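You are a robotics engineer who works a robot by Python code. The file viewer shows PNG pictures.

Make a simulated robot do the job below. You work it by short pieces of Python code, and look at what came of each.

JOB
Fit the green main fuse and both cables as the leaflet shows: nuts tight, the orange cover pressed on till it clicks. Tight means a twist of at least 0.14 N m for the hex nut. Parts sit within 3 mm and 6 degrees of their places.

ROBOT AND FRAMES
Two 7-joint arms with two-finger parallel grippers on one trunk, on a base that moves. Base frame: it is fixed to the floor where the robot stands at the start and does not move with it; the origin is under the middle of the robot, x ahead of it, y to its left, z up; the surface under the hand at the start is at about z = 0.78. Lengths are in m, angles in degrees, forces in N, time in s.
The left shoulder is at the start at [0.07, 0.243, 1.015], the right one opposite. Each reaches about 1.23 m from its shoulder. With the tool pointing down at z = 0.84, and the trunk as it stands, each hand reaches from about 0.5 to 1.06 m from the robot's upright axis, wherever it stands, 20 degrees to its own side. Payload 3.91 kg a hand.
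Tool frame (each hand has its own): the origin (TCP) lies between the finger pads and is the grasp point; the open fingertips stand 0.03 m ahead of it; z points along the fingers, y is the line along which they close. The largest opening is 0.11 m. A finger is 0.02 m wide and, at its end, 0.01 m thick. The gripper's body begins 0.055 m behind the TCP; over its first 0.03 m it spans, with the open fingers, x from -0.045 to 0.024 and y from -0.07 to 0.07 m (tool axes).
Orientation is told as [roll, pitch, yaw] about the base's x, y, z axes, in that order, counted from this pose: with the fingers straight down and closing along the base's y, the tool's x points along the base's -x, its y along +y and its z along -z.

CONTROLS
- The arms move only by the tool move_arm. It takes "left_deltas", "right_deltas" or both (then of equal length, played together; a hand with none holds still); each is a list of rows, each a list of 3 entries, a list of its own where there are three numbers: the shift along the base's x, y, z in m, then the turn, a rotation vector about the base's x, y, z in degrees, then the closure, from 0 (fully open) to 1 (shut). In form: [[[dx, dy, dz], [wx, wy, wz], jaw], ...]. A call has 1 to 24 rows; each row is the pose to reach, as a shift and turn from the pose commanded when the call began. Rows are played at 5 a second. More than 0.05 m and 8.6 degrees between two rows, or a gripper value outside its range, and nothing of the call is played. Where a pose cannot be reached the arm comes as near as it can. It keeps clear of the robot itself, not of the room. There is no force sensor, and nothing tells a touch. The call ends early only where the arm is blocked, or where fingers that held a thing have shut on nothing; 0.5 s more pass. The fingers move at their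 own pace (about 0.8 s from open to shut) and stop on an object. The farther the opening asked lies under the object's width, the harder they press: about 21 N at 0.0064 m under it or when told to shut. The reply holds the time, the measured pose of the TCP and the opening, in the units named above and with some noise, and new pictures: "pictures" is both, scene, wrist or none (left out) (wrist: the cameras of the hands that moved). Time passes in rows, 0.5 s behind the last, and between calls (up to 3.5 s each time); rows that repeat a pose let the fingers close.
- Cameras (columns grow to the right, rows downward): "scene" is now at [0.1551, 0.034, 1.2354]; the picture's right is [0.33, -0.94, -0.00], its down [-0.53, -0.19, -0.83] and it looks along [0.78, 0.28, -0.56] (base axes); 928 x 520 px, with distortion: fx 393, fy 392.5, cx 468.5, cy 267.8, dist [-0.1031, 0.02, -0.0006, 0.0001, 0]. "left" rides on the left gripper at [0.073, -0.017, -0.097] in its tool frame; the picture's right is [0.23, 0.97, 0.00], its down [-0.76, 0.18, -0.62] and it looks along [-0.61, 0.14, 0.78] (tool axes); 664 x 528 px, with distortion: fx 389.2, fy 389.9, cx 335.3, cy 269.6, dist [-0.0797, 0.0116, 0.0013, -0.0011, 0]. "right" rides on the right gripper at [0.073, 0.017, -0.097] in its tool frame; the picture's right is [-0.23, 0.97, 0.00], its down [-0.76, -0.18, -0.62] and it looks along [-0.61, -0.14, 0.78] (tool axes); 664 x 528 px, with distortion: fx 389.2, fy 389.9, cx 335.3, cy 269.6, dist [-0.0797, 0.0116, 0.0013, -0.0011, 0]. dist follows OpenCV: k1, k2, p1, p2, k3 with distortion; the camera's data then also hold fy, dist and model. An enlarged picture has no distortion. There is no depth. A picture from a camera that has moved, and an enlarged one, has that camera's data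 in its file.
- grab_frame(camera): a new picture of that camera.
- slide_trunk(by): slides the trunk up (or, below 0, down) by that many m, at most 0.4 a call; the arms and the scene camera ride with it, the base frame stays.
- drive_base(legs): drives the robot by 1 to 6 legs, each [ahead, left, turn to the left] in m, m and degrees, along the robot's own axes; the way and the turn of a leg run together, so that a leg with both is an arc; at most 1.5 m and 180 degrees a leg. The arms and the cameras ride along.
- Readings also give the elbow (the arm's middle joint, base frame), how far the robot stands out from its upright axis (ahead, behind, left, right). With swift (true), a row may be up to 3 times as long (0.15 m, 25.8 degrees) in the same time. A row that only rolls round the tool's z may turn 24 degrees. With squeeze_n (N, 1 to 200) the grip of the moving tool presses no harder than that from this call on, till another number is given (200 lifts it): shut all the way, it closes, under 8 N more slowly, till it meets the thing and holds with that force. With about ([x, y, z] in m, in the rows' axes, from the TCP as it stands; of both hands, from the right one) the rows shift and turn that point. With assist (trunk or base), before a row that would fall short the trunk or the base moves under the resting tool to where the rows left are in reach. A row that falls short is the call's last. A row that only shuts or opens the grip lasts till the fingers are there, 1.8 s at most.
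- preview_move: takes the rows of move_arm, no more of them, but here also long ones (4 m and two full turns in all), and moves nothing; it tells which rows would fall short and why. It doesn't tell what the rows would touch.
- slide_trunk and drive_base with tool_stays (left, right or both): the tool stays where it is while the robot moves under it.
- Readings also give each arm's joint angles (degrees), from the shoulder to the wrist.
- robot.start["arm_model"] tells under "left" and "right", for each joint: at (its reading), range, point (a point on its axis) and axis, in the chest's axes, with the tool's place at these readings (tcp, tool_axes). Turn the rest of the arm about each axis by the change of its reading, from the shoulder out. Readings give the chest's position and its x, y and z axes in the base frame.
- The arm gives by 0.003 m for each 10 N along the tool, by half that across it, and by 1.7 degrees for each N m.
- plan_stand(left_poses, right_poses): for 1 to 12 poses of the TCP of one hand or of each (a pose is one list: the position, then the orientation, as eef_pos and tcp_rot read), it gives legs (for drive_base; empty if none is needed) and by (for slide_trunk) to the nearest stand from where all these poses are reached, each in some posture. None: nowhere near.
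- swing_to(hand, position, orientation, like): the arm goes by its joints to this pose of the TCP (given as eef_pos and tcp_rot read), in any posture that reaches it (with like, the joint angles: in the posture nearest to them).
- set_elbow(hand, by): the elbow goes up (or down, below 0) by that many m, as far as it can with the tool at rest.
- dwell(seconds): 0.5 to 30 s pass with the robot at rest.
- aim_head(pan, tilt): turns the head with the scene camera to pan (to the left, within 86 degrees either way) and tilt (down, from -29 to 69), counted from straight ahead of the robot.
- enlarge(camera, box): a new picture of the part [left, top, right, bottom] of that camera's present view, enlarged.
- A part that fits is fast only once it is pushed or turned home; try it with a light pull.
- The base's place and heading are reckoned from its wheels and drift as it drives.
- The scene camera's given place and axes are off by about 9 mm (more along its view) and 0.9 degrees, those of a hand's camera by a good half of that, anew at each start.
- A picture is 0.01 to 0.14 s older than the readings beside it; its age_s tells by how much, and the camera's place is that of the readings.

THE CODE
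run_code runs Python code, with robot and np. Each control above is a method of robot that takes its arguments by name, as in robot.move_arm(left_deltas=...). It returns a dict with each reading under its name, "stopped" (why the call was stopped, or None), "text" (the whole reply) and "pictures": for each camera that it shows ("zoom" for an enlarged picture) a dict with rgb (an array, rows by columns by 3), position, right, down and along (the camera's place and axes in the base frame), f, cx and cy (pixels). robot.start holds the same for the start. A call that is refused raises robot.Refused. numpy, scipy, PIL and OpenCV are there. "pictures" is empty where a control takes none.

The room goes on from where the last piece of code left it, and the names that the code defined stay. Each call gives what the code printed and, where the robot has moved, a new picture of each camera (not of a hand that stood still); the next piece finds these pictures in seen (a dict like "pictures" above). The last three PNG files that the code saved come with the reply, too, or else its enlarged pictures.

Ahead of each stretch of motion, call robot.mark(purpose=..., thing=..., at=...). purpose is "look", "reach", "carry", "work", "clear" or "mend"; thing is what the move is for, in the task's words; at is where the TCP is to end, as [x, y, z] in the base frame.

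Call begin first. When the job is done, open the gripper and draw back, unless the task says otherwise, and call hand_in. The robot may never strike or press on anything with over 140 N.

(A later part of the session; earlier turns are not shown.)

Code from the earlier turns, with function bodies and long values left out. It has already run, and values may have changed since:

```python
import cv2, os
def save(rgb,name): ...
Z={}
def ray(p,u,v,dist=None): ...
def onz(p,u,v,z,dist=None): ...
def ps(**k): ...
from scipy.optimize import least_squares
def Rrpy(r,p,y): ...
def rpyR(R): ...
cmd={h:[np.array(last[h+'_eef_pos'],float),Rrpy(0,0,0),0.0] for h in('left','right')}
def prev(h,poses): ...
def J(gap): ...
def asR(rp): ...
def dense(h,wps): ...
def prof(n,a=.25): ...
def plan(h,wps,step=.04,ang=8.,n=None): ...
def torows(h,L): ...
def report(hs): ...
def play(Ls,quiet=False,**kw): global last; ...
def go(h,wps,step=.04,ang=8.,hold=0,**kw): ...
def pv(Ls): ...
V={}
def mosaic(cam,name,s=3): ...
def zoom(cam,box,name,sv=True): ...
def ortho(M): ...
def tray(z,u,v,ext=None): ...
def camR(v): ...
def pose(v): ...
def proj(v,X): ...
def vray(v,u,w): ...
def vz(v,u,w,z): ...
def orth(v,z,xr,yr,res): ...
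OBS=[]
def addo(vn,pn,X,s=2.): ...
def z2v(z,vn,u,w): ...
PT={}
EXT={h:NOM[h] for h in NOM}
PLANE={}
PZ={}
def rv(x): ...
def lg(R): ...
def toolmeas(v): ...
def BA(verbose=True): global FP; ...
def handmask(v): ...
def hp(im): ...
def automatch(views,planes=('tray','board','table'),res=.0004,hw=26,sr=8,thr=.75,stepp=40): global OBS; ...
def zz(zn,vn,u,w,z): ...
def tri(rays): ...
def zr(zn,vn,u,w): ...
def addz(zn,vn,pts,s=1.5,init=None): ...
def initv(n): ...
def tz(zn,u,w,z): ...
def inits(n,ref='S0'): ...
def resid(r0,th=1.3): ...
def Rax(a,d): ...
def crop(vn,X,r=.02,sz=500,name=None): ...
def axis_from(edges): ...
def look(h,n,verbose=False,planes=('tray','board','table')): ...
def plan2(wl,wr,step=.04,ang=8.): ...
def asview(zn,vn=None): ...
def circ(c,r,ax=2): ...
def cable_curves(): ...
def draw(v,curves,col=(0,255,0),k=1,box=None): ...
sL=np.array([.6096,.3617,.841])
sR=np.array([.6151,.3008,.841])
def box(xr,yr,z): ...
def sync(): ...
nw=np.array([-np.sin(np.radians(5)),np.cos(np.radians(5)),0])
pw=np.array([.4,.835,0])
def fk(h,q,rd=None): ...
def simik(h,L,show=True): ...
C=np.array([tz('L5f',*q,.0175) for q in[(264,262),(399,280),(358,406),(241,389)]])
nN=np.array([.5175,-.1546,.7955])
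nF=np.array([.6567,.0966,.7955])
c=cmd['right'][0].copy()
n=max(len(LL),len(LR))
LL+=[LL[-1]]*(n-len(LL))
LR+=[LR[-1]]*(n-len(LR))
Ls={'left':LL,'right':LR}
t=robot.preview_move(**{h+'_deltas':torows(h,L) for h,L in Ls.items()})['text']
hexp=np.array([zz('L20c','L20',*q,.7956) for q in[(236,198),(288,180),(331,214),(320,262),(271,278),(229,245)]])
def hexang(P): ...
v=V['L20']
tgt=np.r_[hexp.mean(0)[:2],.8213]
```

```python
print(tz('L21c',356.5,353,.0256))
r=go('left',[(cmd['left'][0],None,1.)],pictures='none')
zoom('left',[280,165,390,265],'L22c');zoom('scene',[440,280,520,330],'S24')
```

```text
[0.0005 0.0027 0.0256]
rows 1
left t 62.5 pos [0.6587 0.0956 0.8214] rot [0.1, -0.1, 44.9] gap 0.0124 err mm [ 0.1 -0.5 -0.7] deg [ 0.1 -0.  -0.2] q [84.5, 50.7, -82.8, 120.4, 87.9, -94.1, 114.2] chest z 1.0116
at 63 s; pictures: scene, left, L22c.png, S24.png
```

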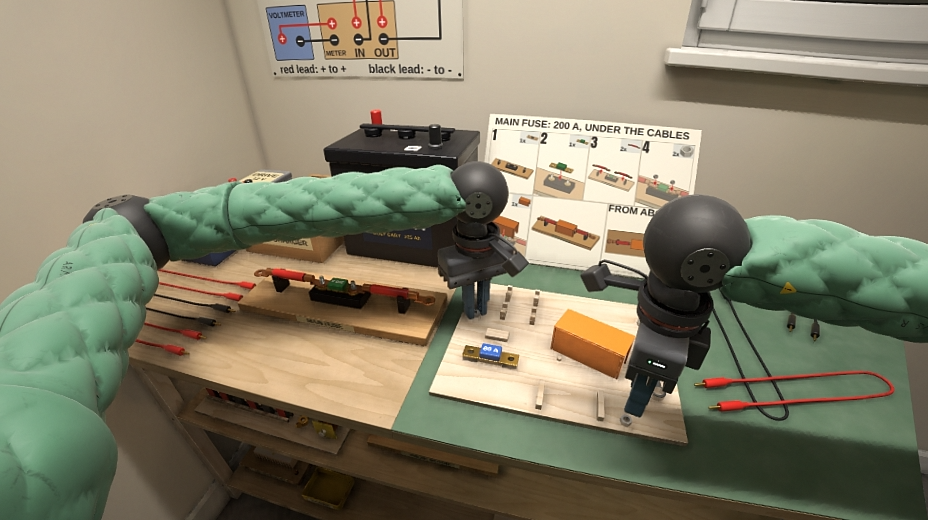

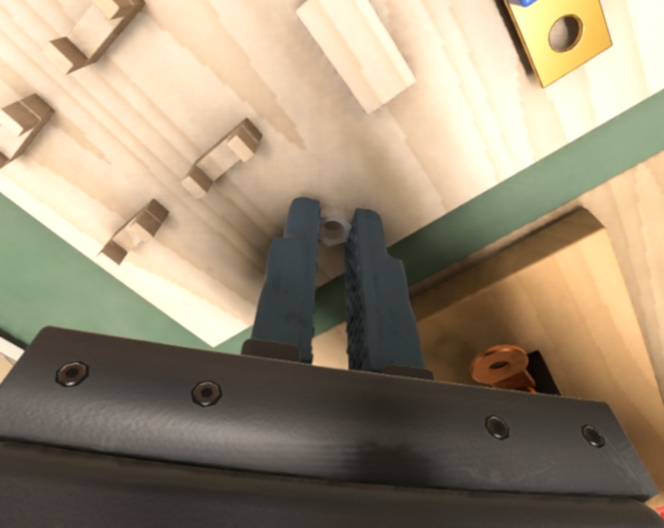

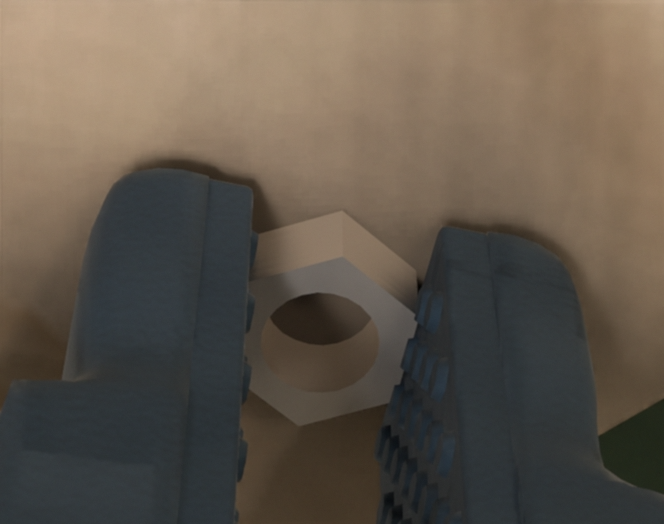

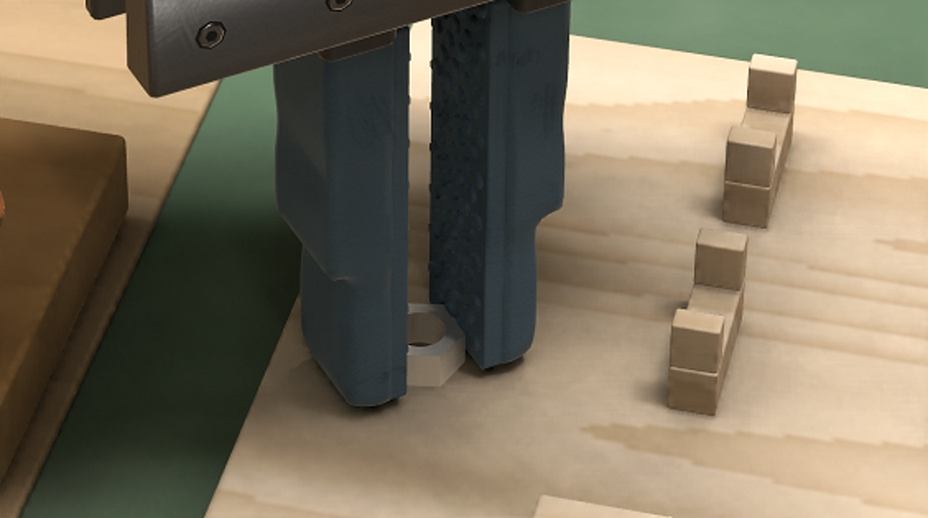

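```python
nT=tz('L22c',319.5,343,.0256);print(nT)
Rt=Rrpy(0,0,117);pt=sL+[0,0,.0065+.007]-Rt@nT-np.array([-.0008,-.0007,-.0015])
c=cmd['left'][0].copy()
L=plan('left',[(c+[-.002,.008,.05],[0,0,52]),([.635,.19,.905],[0,0,80]),(pt+[.001,-.012,.014],Rt),(pt,Rt)],step=.035)
o=simik('left',L,False);print(np.round(o[-1]),min((pw-fk('left',q)[2][3])@nw for q in o))
t=robot.preview_move(left_deltas=torows('left',L))['text'];print(t,len(L))
if t.startswith('every'):
    robot.mark(purpose='carry',thing='hex nut onto the left stud',at=list(pt-[0,0,.01]))
    r=play({'left':L},pictures='none')
    zoom('left',[280,165,390,265],'L23c');zoom('scene',[290,255,370,305],'S25')
```

```text
[ 0.0007 -0.0001  0.0256]
[ 88.  78. -80. 121.  94. -97. 160.] 0.14550041244590914
every row is in reach 13
left t 65.6 pos [0.6077 0.3623 0.8812] rot [-0.1, -0.2, 116.8] gap 0.0124 err mm [-2.3 -0.7 -0.4] deg [ 0.2  0.  -0.2] q [86.3, 78.1, -78.4, 121.7, 93.1, -97.1, 160.4] chest z 1.0129
at 66 s; pictures: scene, left, L23c.png, S25.png
```

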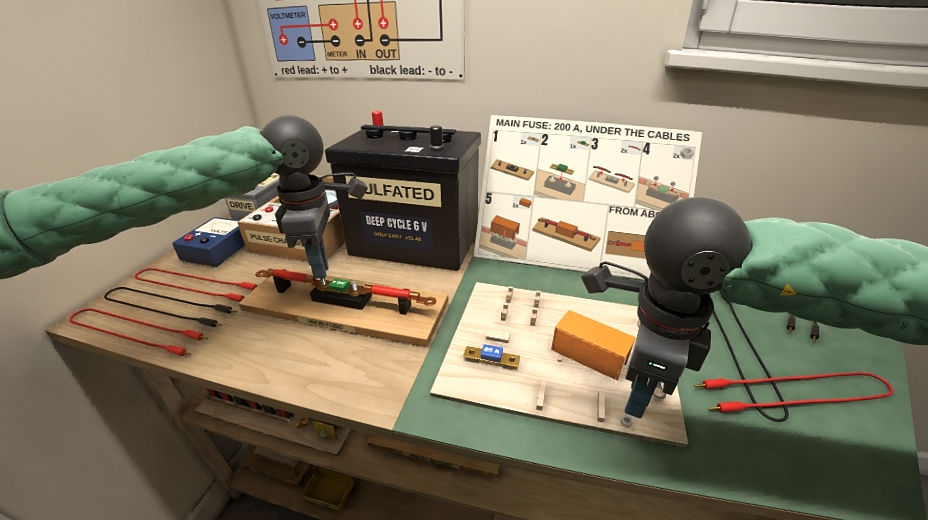

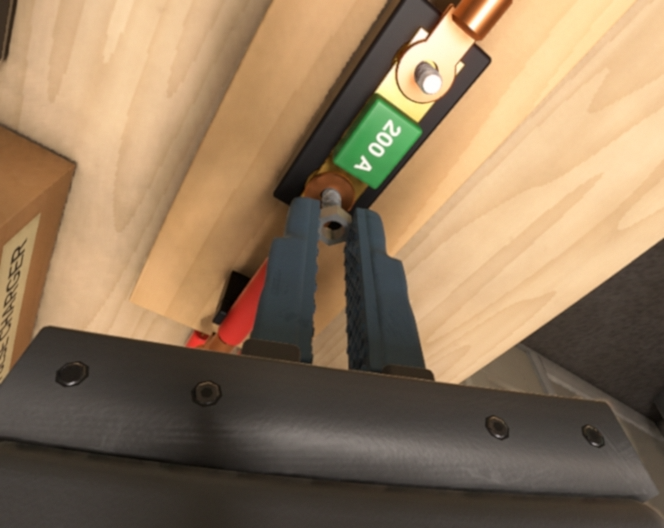

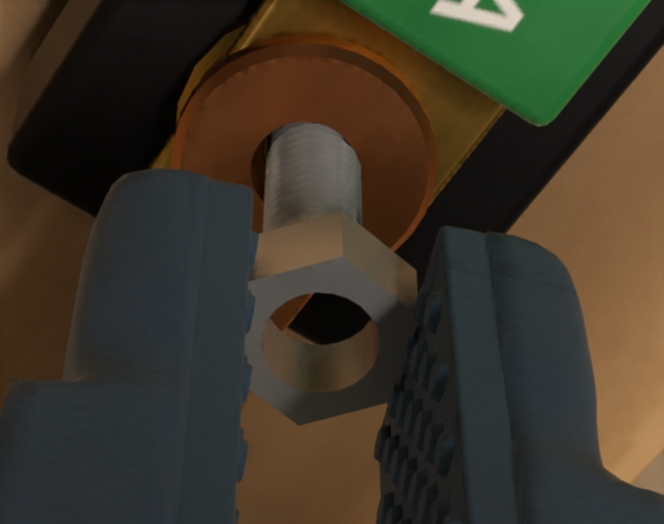

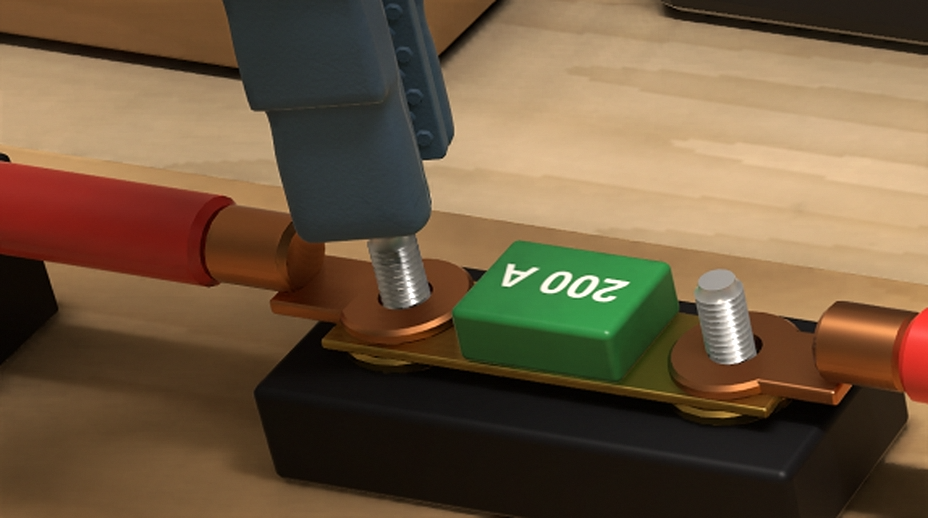

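```python
look('left','L23')
zoom('left',[380,20,500,130],'L23d',False)
vl=asview('L23c','L23');vd=asview('L23d','L23');vs=asview('S25')
def studc(s): return [circ(s,.003),circ(s-[0,0,.002],.004),circ([s[0],s[1],.8265],.004),circ([s[0],s[1],.8265],.0103)]
save(np.hstack([draw(vl,studc(sL)),draw(vd,studc(sR))]),'a.png');save(draw(vs,studc(sL)+studc(sR)),'b.png')
print('nut',V['L23']['Tp']+V['L23']['TR']@nT, 'lugL',tri([vray(vs,404,295),vray(vl,303,167)]))
```

```text
tray {'S0': 56, 'L0': 2, 'L1': 18, 'L2': 23, 'L3': 9, 'L4': 9, 'L5': 7, 'L7': 0, 'L10': 4, 'R1': 3, 'R2': 16, 'R3': 7, 'R4': 5, 'S14': 53, 'R6': 5, 'L14': 0, 'R11': 0, 'L20': 8, 'L21': 9, 'L23': 0}
board {'S0': 28, 'L0': 8, 'L1': 25, 'L2': 1, 'L3': 0, 'L4': 0, 'L5': 0, 'L7': 0, 'L10': 11, 'R1': 0, 'R2': 0, 'R3': 0, 'R4': 0, 'S14': 26, 'R6': 0, 'L14': 1, 'R11': 0, 'L20': 6, 'L21': 3, 'L23': 6}
table {'S0': 192, 'L0': 62, 'L1': 47, 'L2': 0, 'L3': 0, 'L4': 0, 'L5': 0, 'L7': 93, 'L10': 76, 'R1': 0, 'R2': 0, 'R3': 0, 'R4': 0, 'S14': 172, 'R6': 0, 'L14': 64, 'R11': 65, 'L20': 8, 'L21': 0, 'L23': 67}
L23 TCP [0.6085 0.3611 0.8815] rpy [ -0.02  -0.22 116.71] vs cmd [-1.5 -1.9 -0.1] [ 0.21  0.08 -0.29]
nut [0.6089 0.3606 0.8559] lugL (array([0.6093, 0.3626, 0.827 ]), [np.float64(0.16), np.float64(0.16)])
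at 66 s; pictures: a.png, b.png
```

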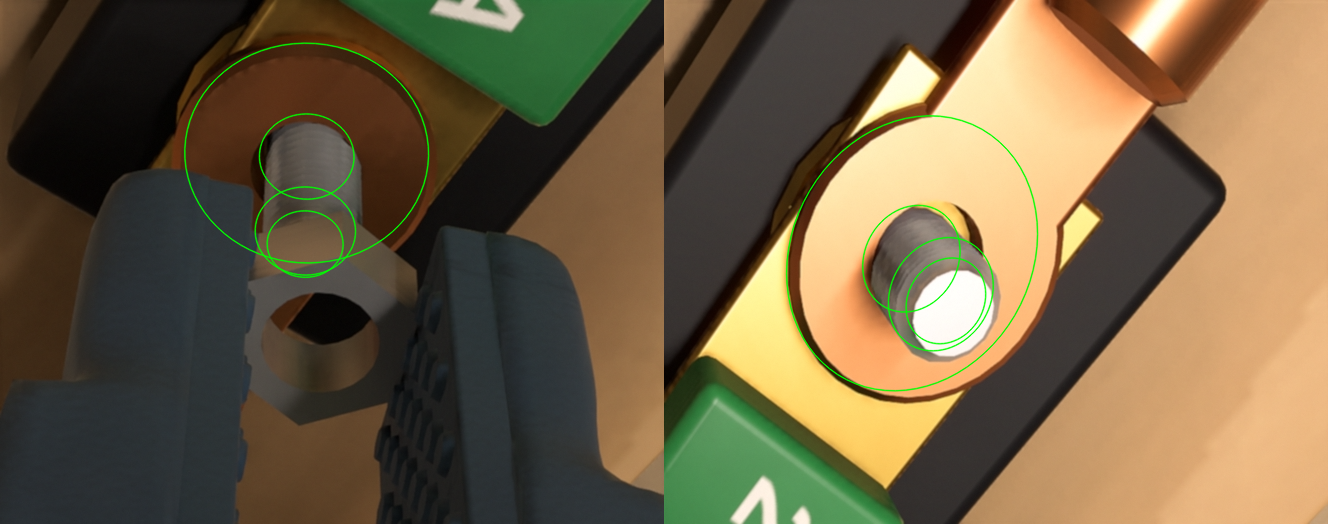

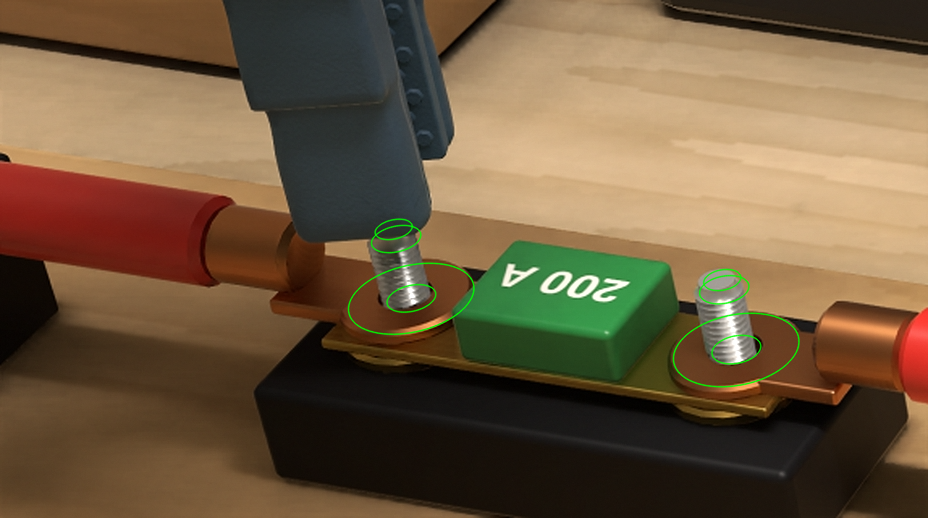

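```python
sRm=vz(vd,289,313,.841);sLm=vz(vl,*(proj(vl,sL)+[8,9]),.841);print(sRm-sR,sLm-sL)
d=sLm-(V['L23']['Tp']+V['L23']['TR']@nT);d[2]=0;print(d)
r=go('left',[(cmd['left'][0]+d*.8+[-.0004,0,-.0075],None)],step=.005,pictures='none')
zoom('left',[280,165,390,265],'L24c',False);zoom('left',[380,20,500,130],'L24d',False)
save(np.hstack([Z['L24c']['rgb'],Z['L24d']['rgb']]),'a.png')
look('left','L24')
```

```text
[-0.0011  0.0002  0.    ] [-0.001   0.0002  0.    ]
[-0.0003  0.0013  0.    ]
rows 2
left t 66.4 pos [0.6081 0.3628 0.8731] rot [-0.1, -0.1, 116.7] gap 0.0124 err mm [-1.2 -1.3 -1. ] deg [ 0.1 -0.  -0.3] q [85.7, 78.3, -78.6, 121.7, 92.5, -96.4, 160.2] chest z 1.0129
tray {'S0': 56, 'L0': 2, 'L1': 18, 'L2': 23, 'L3': 9, 'L4': 9, 'L5': 6, 'L7': 0, 'L10': 4, 'R1': 3, 'R2': 16, 'R3': 7, 'R4': 5, 'S14': 54, 'R6': 5, 'L14': 0, 'R11': 0, 'L20': 8, 'L21': 9, 'L23': 0, 'L24': 0}
board {'S0': 28, 'L0': 9, 'L1': 25, 'L2': 1, 'L3': 0, 'L4': 0, 'L5': 0, 'L7': 0, 'L10': 11, 'R1': 0, 'R2': 0, 'R3': 0, 'R4': 0, 'S14': 26, 'R6': 0, 'L14': 1, 'R11': 0, 'L20': 6, 'L21': 3, 'L23': 6, 'L24': 6}
table {'S0': 192, 'L0': 63, 'L1': 47, 'L2': 0, 'L3': 0, 'L4': 0, 'L5': 0, 'L7': 93, 'L10': 76, 'R1': 0, 'R2': 0, 'R3': 0, 'R4': 0, 'S14': 172, 'R6': 0, 'L14': 64, 'R11': 65, 'L20': 8, 'L21': 0, 'L23': 68, 'L24': 63}
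L24 TCP [0.6086 0.3622 0.8737] rpy [ -0.05  -0.16 116.68] vs cmd [-0.7 -1.9 -0.4] [ 0.17  0.02 -0.32]
at 66 s; pictures: scene, left, a.png
```

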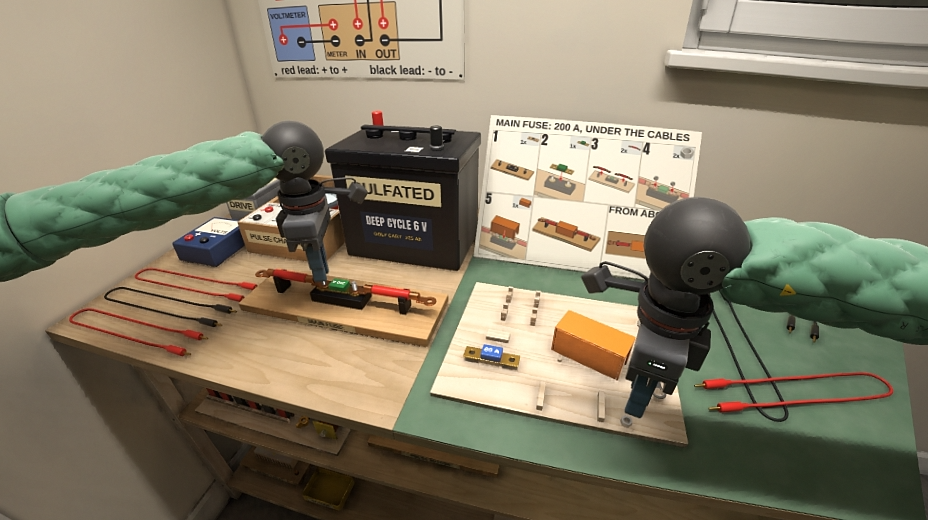

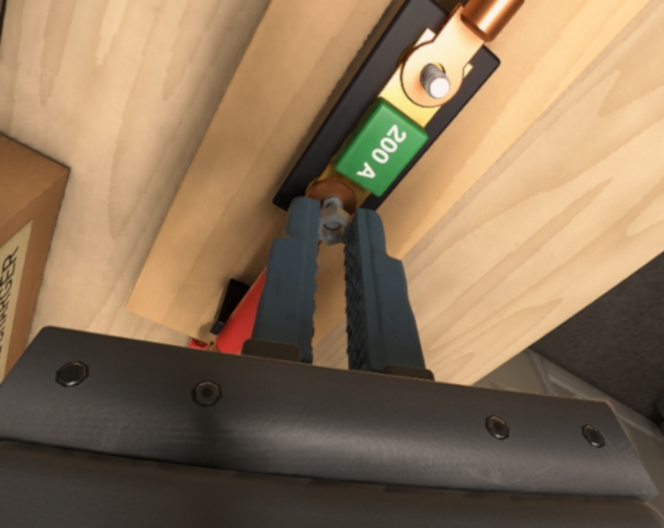

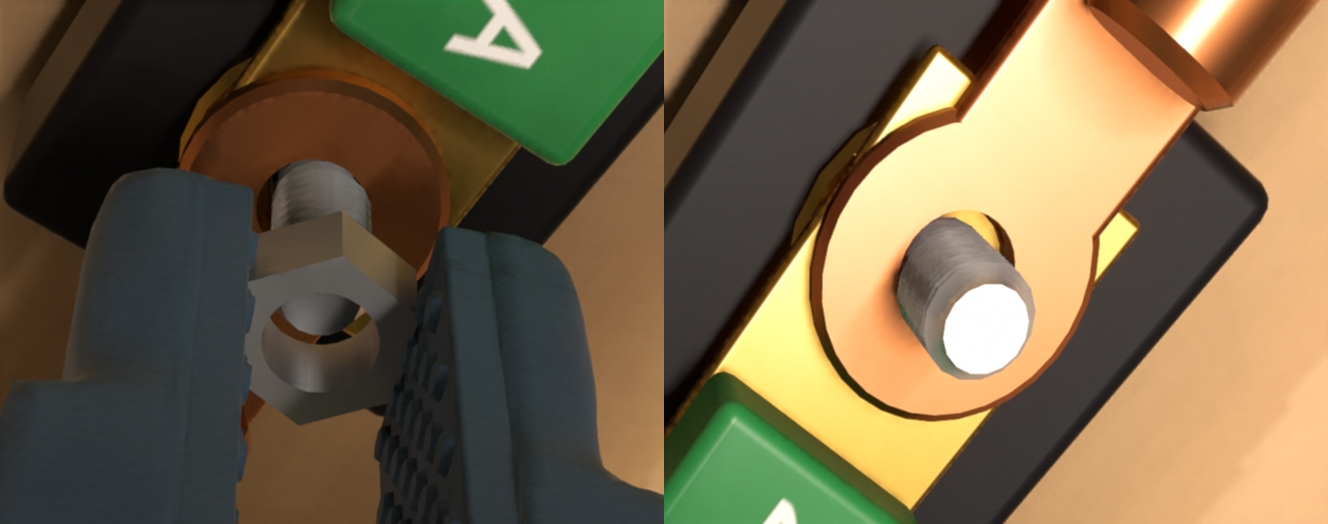

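```python
r=go('left',[(cmd['left'][0]+[-.0002,.0001,-.005],None)],step=.003,pictures='none')
zoom('left',[280,165,390,265],'L25c',False);zoom('left',[380,20,500,130],'L25d',False)
save(np.hstack([Z['L25c']['rgb'],Z['L25d']['rgb']]),'a.png');zoom('scene',[290,255,370,305],'S26');print(toolmeas(Z['L25c'])[0])
```

```text
rows 2
left t 67.3 pos [0.6088 0.3634 0.8699] rot [-0.1, -0.1, 116.7] gap 0.0124 err mm [-0.3 -0.8  0.8] deg [ 0.1 -0.  -0.3] q [85.3, 78.4, -78.7, 121.7, 92.3, -96.0, 160.0] chest z 1.0129
[0.6093 0.3632 0.8703]
at 67 s; pictures: scene, left, a.png, S26.png
```

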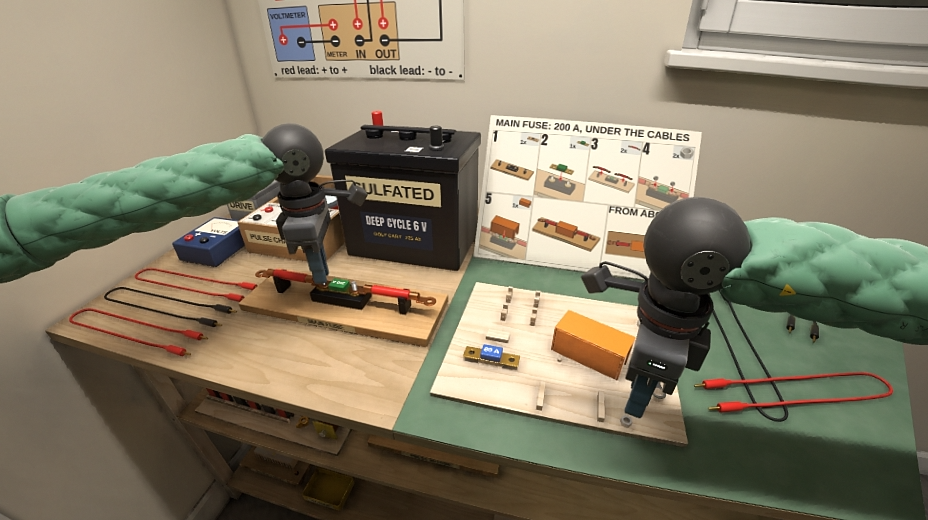

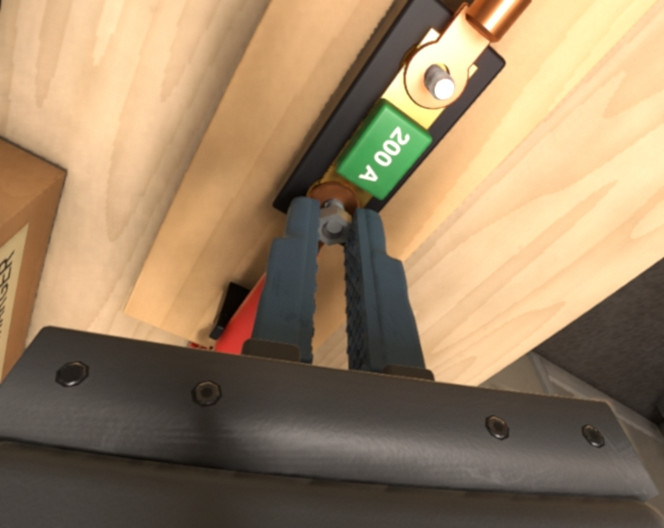

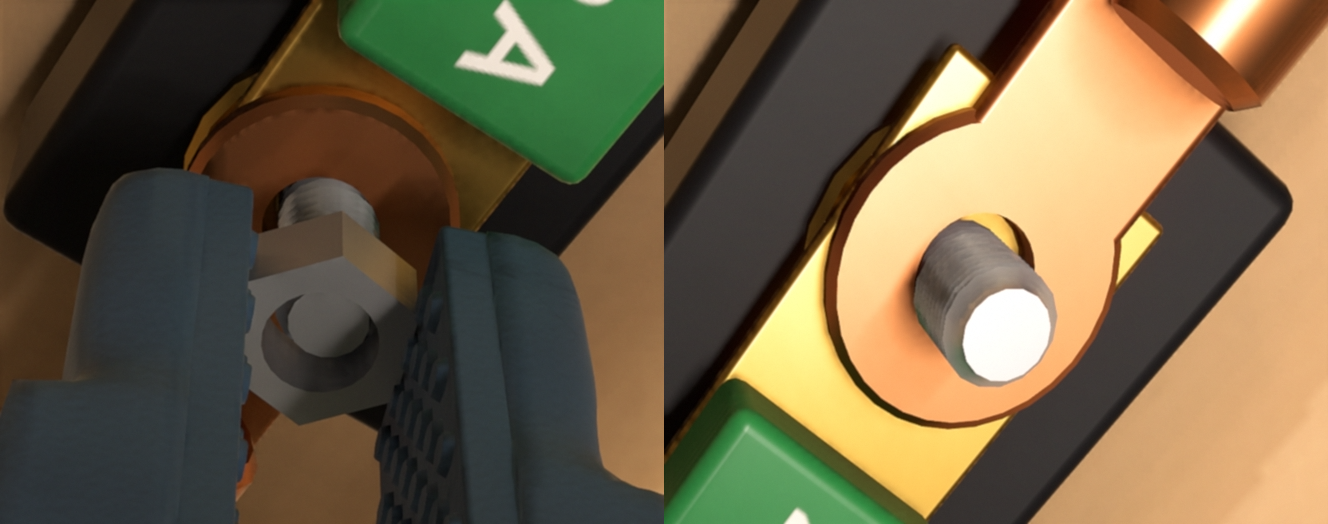

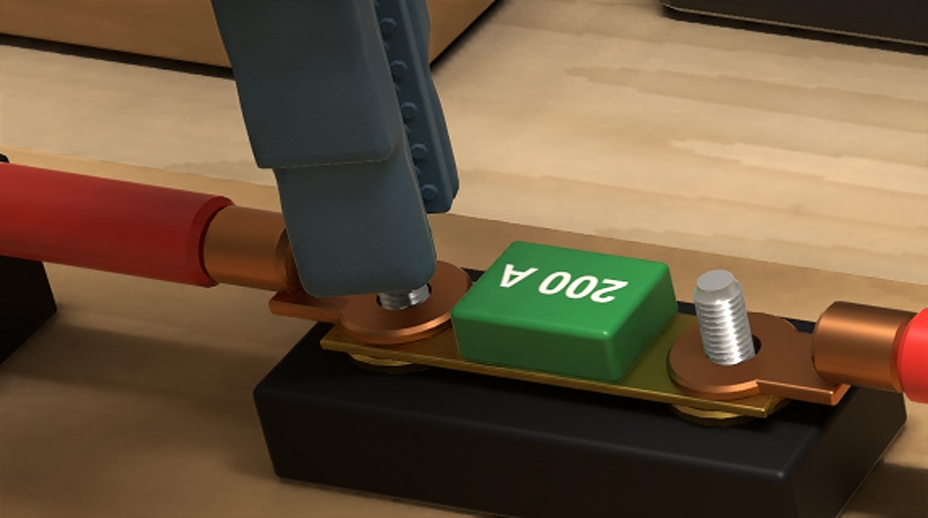

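```python
import io,contextlib
_am=automatch
def automatch(*a,**k):
    with contextlib.redirect_stdout(io.StringIO()): _am(*a,**k)
def locate(h,n,refs=('S0','S14','L1','L23','R11')):
    global OBS
    mosaic(h,n);initv(n);v=V[n];sv=(list(OBS),dict(PT),dict(PLANE));p0,R0_=toolmeas(v);t,Rc=EXT[h]
    for it in range(2):
        OBS=[];automatch([r_ for r_ in refs if r_!=n]+[n]);M=[o for o in OBS if o[0]==n];X=[]
        for o in M:
            X.append(np.mean([vz(V[q[0]],q[2],q[3],PZ[PLANE[o[1]]]) for q in OBS if q[1]==o[1] and q[0]!=n],0))
        X=np.array(X);uv=np.array([o[2:4] for o in M]);sg=np.array([o[4] for o in M])
        def f(x):
            R=rv(x[3:])@R0_;v.update(Tp=p0+x[:3],TR=R,Pt=p0+x[:3]+R@t,PR=R@Rc)
            return np.r_[((proj(v,X)-uv)/sg[:,None]*2).ravel(),x[:3]/.001,x[3:]/.002]
        s=least_squares(f,np.zeros(6),x_scale=.001,loss='soft_l1');f(s.x)
    OBS=sv[0];PT.clear();PT.update(sv[1]);PLANE.clear();PLANE.update(sv[2])
    print(n,len(M),'TCP',v['Tp'],'rpy',np.round(rpyR(v['TR']),2),'vs cmd',np.round((v['Tp']-v['cp'])*1e3,1),np.round(np.degrees(lg(v['TR']@v['cR'].T)),2))
locate('left','L25')
r=go('left',[(cmd['left'][0]+cmd['left'][1]@[0,.0005,.004],None)],step=.003,pictures='none')
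def nutview(h,n):
    b={'left':[280,165,390,265],'right':[285,160,395,260]}[h];zoom(h,b,n+'c',False);zoom('scene',[290,255,370,305] if h=='left' else [315,258,395,308],n+'s',False)
    save(np.hstack([Z[n+'c']['rgb'][:518],Z[n+'s']['rgb']]),'a.png');locate(h,n)
nutview('left','L26')
```

```text
L25 73 TCP [0.6089 0.3629 0.8698] rpy [  0.03  -0.13 116.69] vs cmd [-0.3 -1.2  0.7] [ 0.1   0.08 -0.31]
rows 2
left t 67.9 pos [0.6074 0.3636 0.8664] rot [-0.1, 0.1, 116.8] gap 0.0125 err mm [-1.3 -0.3  1.3] deg [-0.  -0.1 -0.2] q [85.0, 78.5, -78.8, 121.8, 92.0, -95.7, 160.0] chest z 1.0129
L26 63 TCP [0.6084 0.3628 0.8663] rpy [  0.02  -0.12 116.71] vs cmd [-0.3 -1.1  1.2] [ 0.1   0.08 -0.29]
at 68 s; pictures: scene, left, a.png
```

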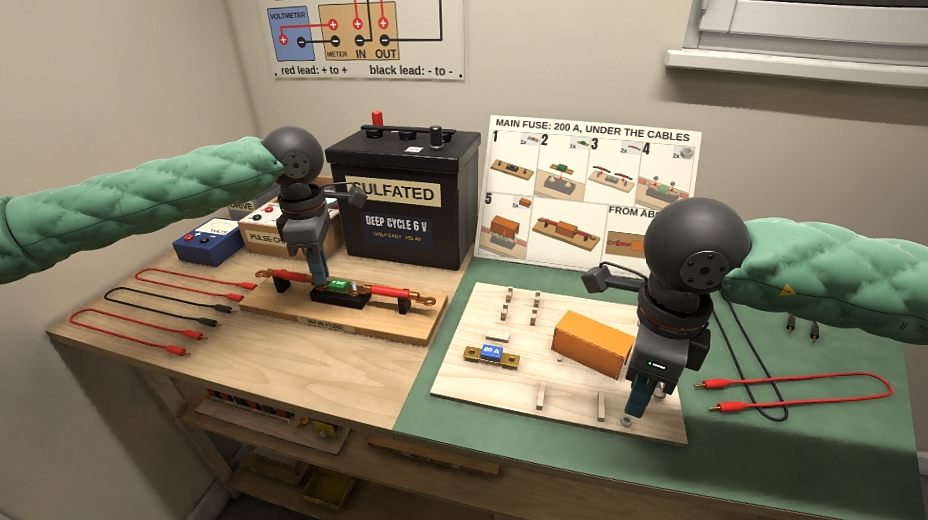

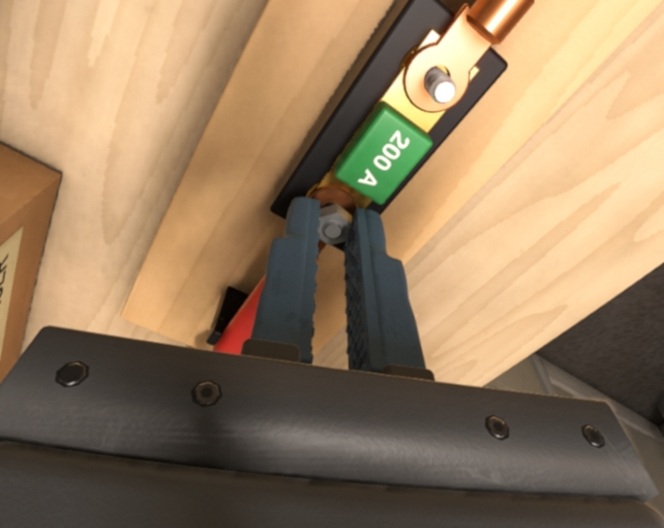

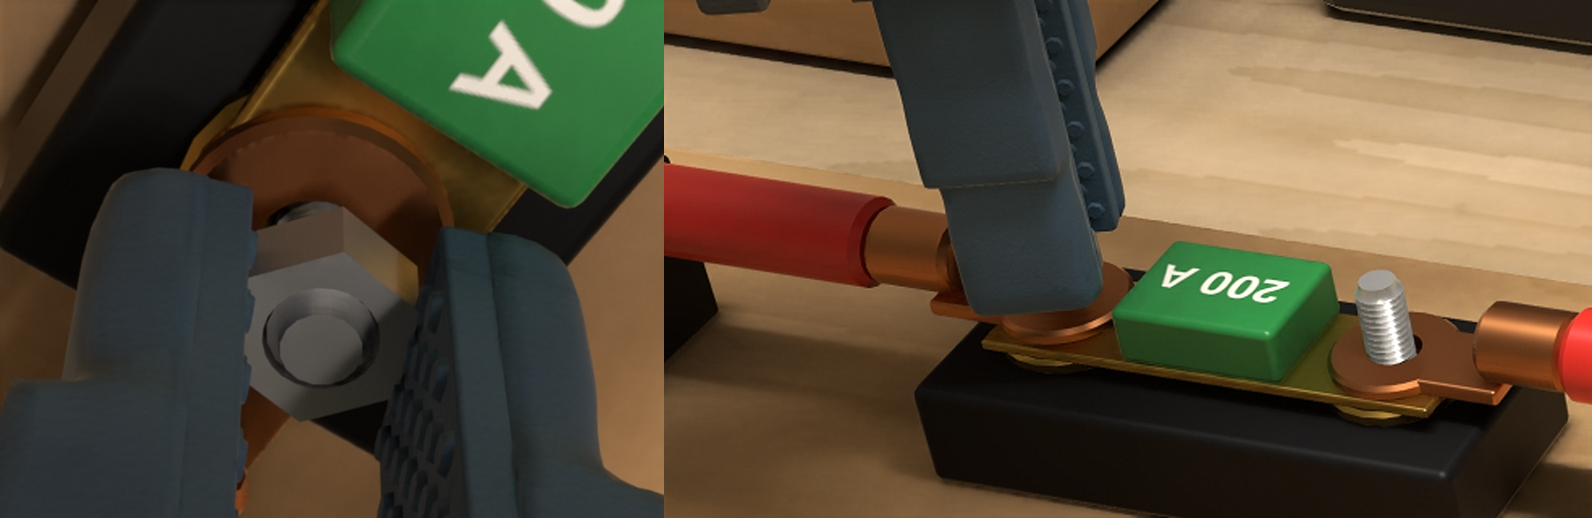

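```python
r=go('left',[(cmd['left'][0]+cmd['left'][1]@[.0003,0,.003],None)],step=.003,pictures='none')
nutview('left','L27')
```

```text
rows 2
left t 68.5 pos [0.6075 0.3637 0.8664] rot [-0.1, 0.1, 116.7] gap 0.0124 err mm [-1.3  0.   4.3] deg [-0.  -0.1 -0.3] q [84.9, 78.5, -78.8, 121.7, 92.0, -95.6, 159.9] chest z 1.0145
L27 65 TCP [0.6084 0.3628 0.8663] rpy [ -0.01  -0.13 116.7 ] vs cmd [-0.5 -0.9  4.2] [ 0.12  0.04 -0.3 ]
at 69 s; pictures: scene, a.png
```

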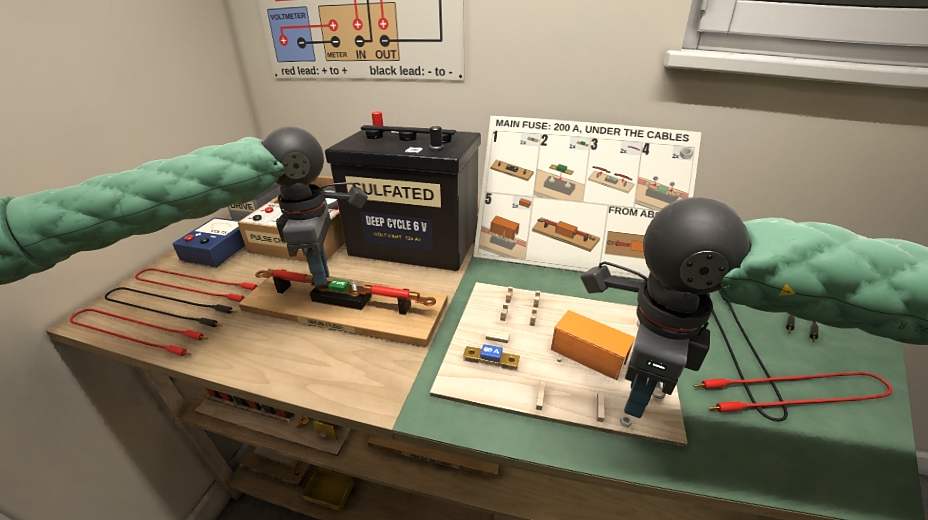

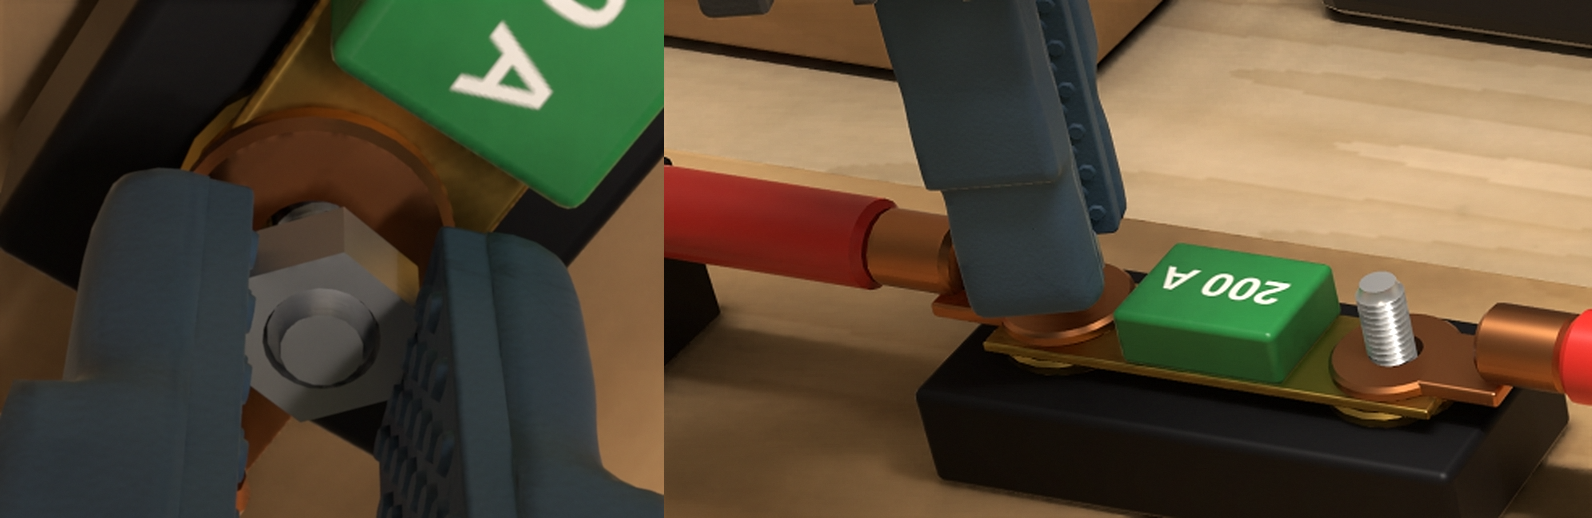

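```python
def turnrows(h,deg,dz=0.,nt=np.zeros(3),per=18.,jaw=None,start=None):
    p0,R_,g=start or cmd[h];nt=np.array([nt[0],nt[1],0]);axp=p0+R_@nt;n=1
    while np.max(np.diff(np.r_[0,prof(n)]))*abs(deg)>per: n+=1
    out=[]
    for s in prof(n):
        R=Rax('z',deg*s)@R_;out.append((axp-R@nt+[0,0,dz*s],R,g if jaw is None else jaw))
    return out
robot.mark(purpose='work',thing='hex nut on the left stud (screw down)',at=[.6085,.3628,.859])
nT=np.array([.0009,0,.0256])
try: r=play({'left':turnrows('left',-60,.0012,nT,15)},pictures='none')
except robot.Refused as e: print(e)
nutview('left','L28')
```

```text
left t 69.9 pos [0.6083 0.3634 0.8649] rot [-0.1, -0.1, 57.4] gap 0.0125 err mm [-1.4 -0.2  1.6] deg [ 0.  -0.1  0.4] q [84.8, 78.5, -78.8, 121.7, 91.9, -95.4, 100.5] chest z 1.0144
L28 60 TCP [0.6091 0.363  0.8651] rpy [-0.05 -0.06 57.52] vs cmd [-0.6 -0.6  1.8] [ 0.02 -0.08  0.52]
at 70 s; pictures: scene, left, a.png
```

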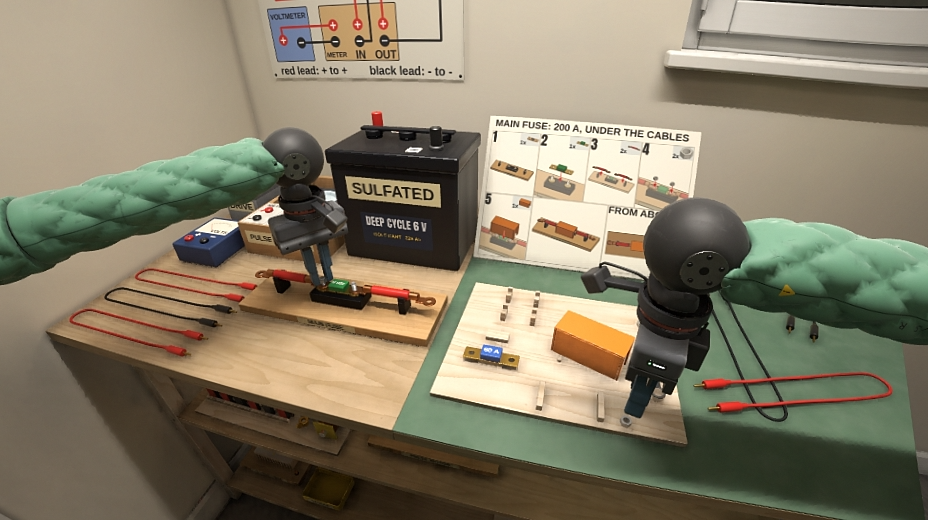

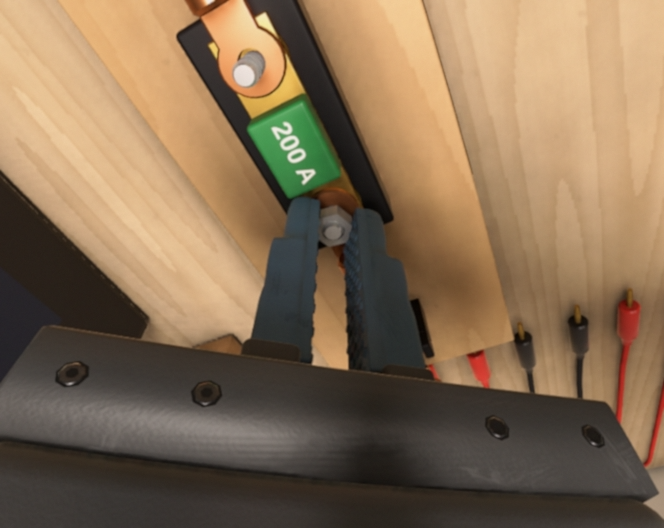

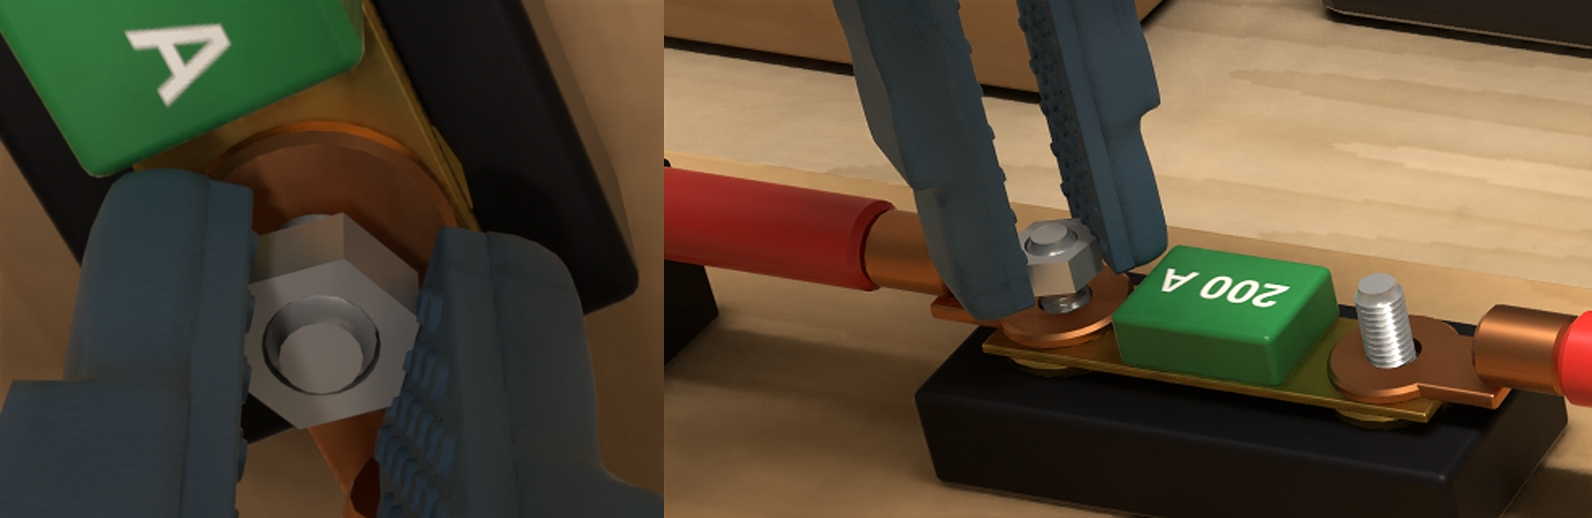

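```python
def big(n,box,k):
    im=Z[n]['rgb'][box[1]:box[3],box[0]:box[2]].astype(float);im=np.clip((im-im.min())*255/(np.percentile(im,99.5)-im.min()),0,255).astype(np.uint8);return cv2.resize(im,None,fx=k,fy=k,interpolation=cv2.INTER_CUBIC)
save(np.hstack([big(n,[240,195,420,435],4) for n in('L27c','L28c')]),'a.png')
save(big('L28s',[280,170,520,380],4),'b.png')
```

```text
at 70 s; pictures: a.png, b.png
```

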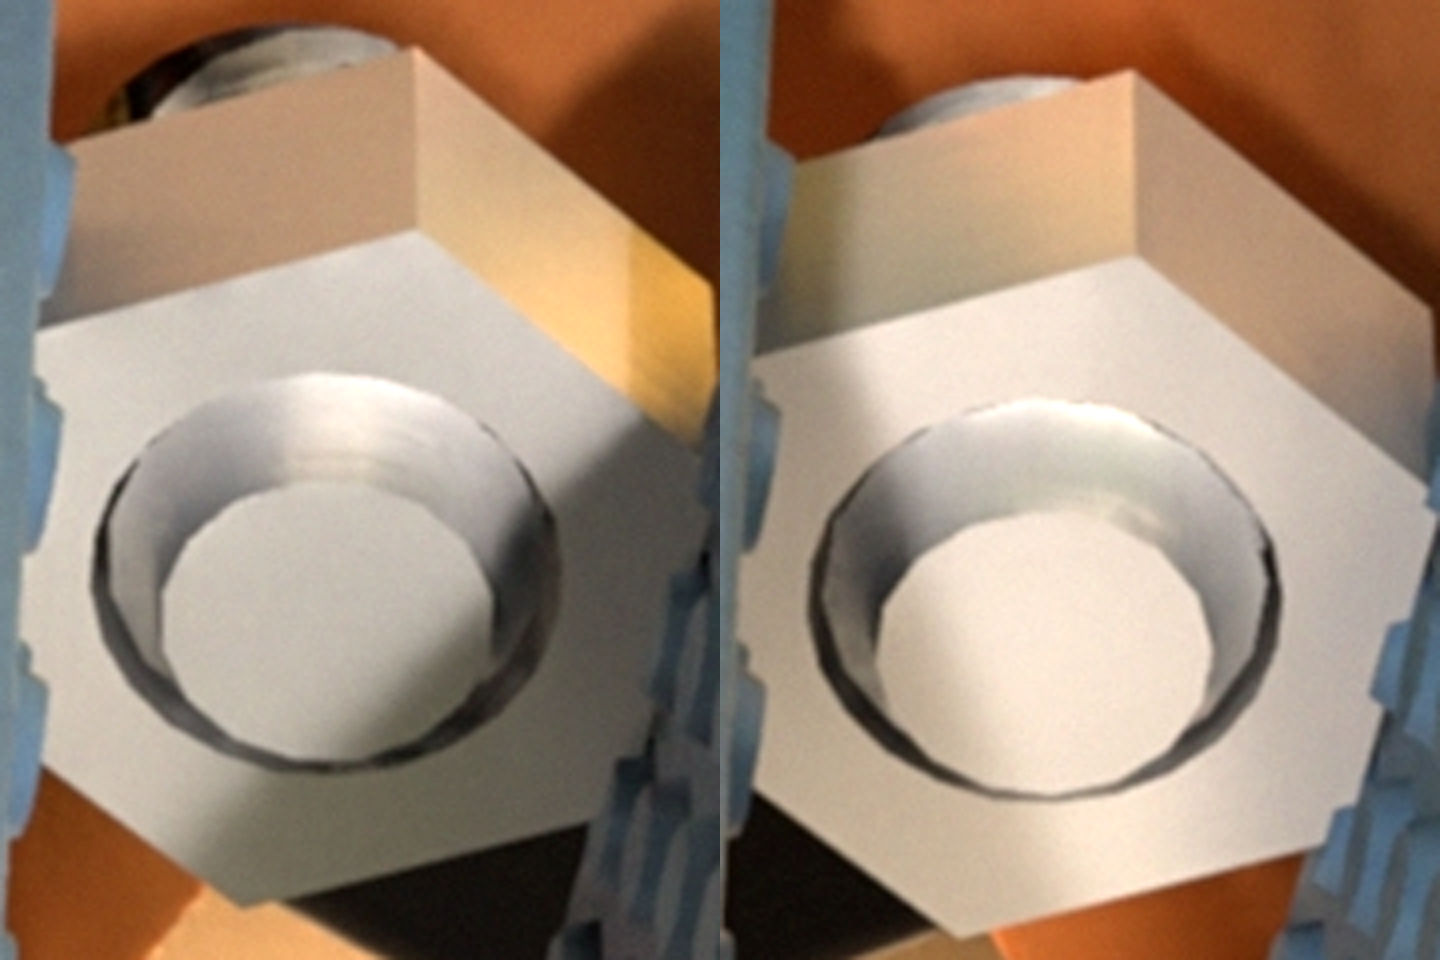

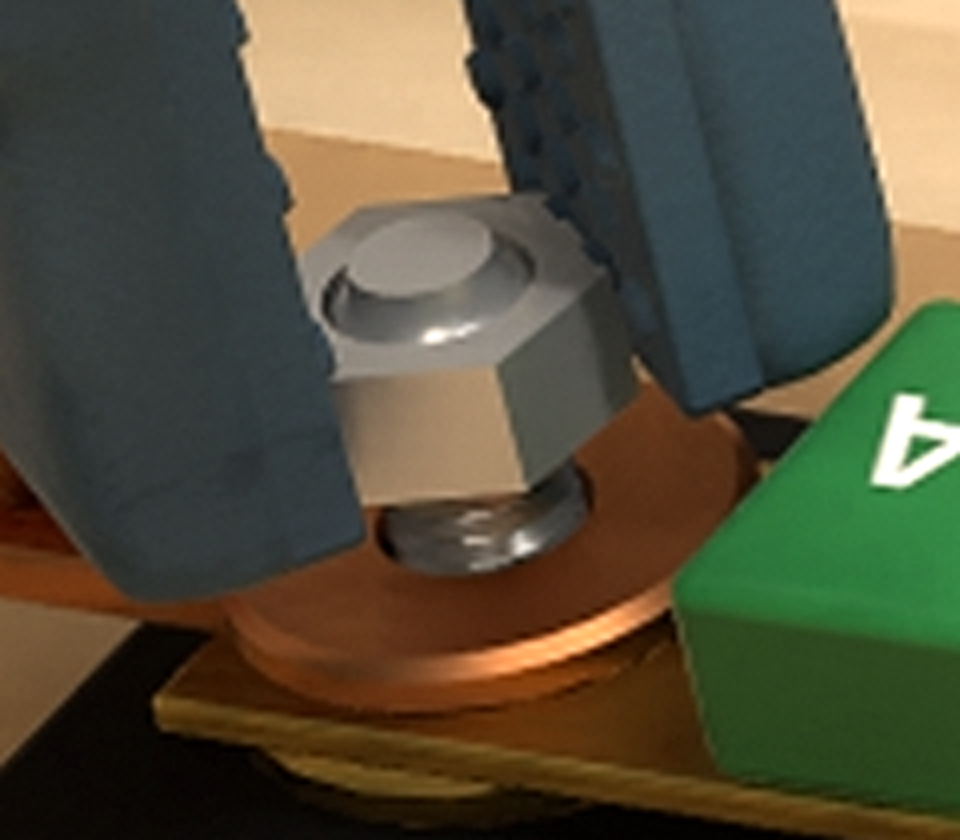

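```python
v=V['L28'];ax28=v['Tp']+v['TR']@tz('L28c',321.3,345,v['Tp'][2]-.8393);v=V['L27'];ax27=v['Tp']+v['TR']@tz('L27c',321.3,338.2,v['Tp'][2]-.8395);print(ax27,ax28,tz('L28c',321.3,345,V['L28']['Tp'][2]-.8393))
Bh=Rax('z',95.2)
def loc(X,a): return np.round(Bh.T@(X-a)*1e3,1)
print('fuse corners',tri([zr('L27c','L27',331,49),zr('L28c','L28',90,179)]),tri([zr('L27c','L27',571,210),zr('L28c','L28',364,62)]))
def orthl(v,a,z,r=.03,res=.0001):
    g=np.arange(-r,r,res);X=a[None,None,:]*[1,1,0]+g[None,:,None]*(-Bh[:,0])+g[:,None,None]*Bh[:,1]+[0,0,z];uv=proj(v,X).astype(np.float32);im=cv2.remap(v['rgb'],uv[...,0],uv[...,1],cv2.INTER_LINEAR);n=len(g)//2
    for k in(-200,-150,-100,0,100,150,200): cv2.line(im,(n+k,0),(n+k,2*n),(0,255,255),1);cv2.line(im,(0,n+k),(2*n,n+k),(0,255,255),1)
    return im
aL=(ax27+ax28)/2;aR=aL-Bh[:,0]*.0611
save(np.vstack([np.hstack([orthl(V[n],aL,.8345) for n in('L27','L28')]),np.hstack([orthl(V[n],aR,.8313) for n in('L27','L28')])]),'a.png')
```

```text
[0.6084 0.3624 0.8395] [0.6088 0.3627 0.8393] [0.0005 0.0001 0.0258]
fuse corners (array([0.6207, 0.3465, 0.8343]), [np.float64(0.26), np.float64(0.26)]) (array([0.5992, 0.3448, 0.8344]), [np.float64(0.05), np.float64(0.05)])
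at 70 s; pictures: a.png
```

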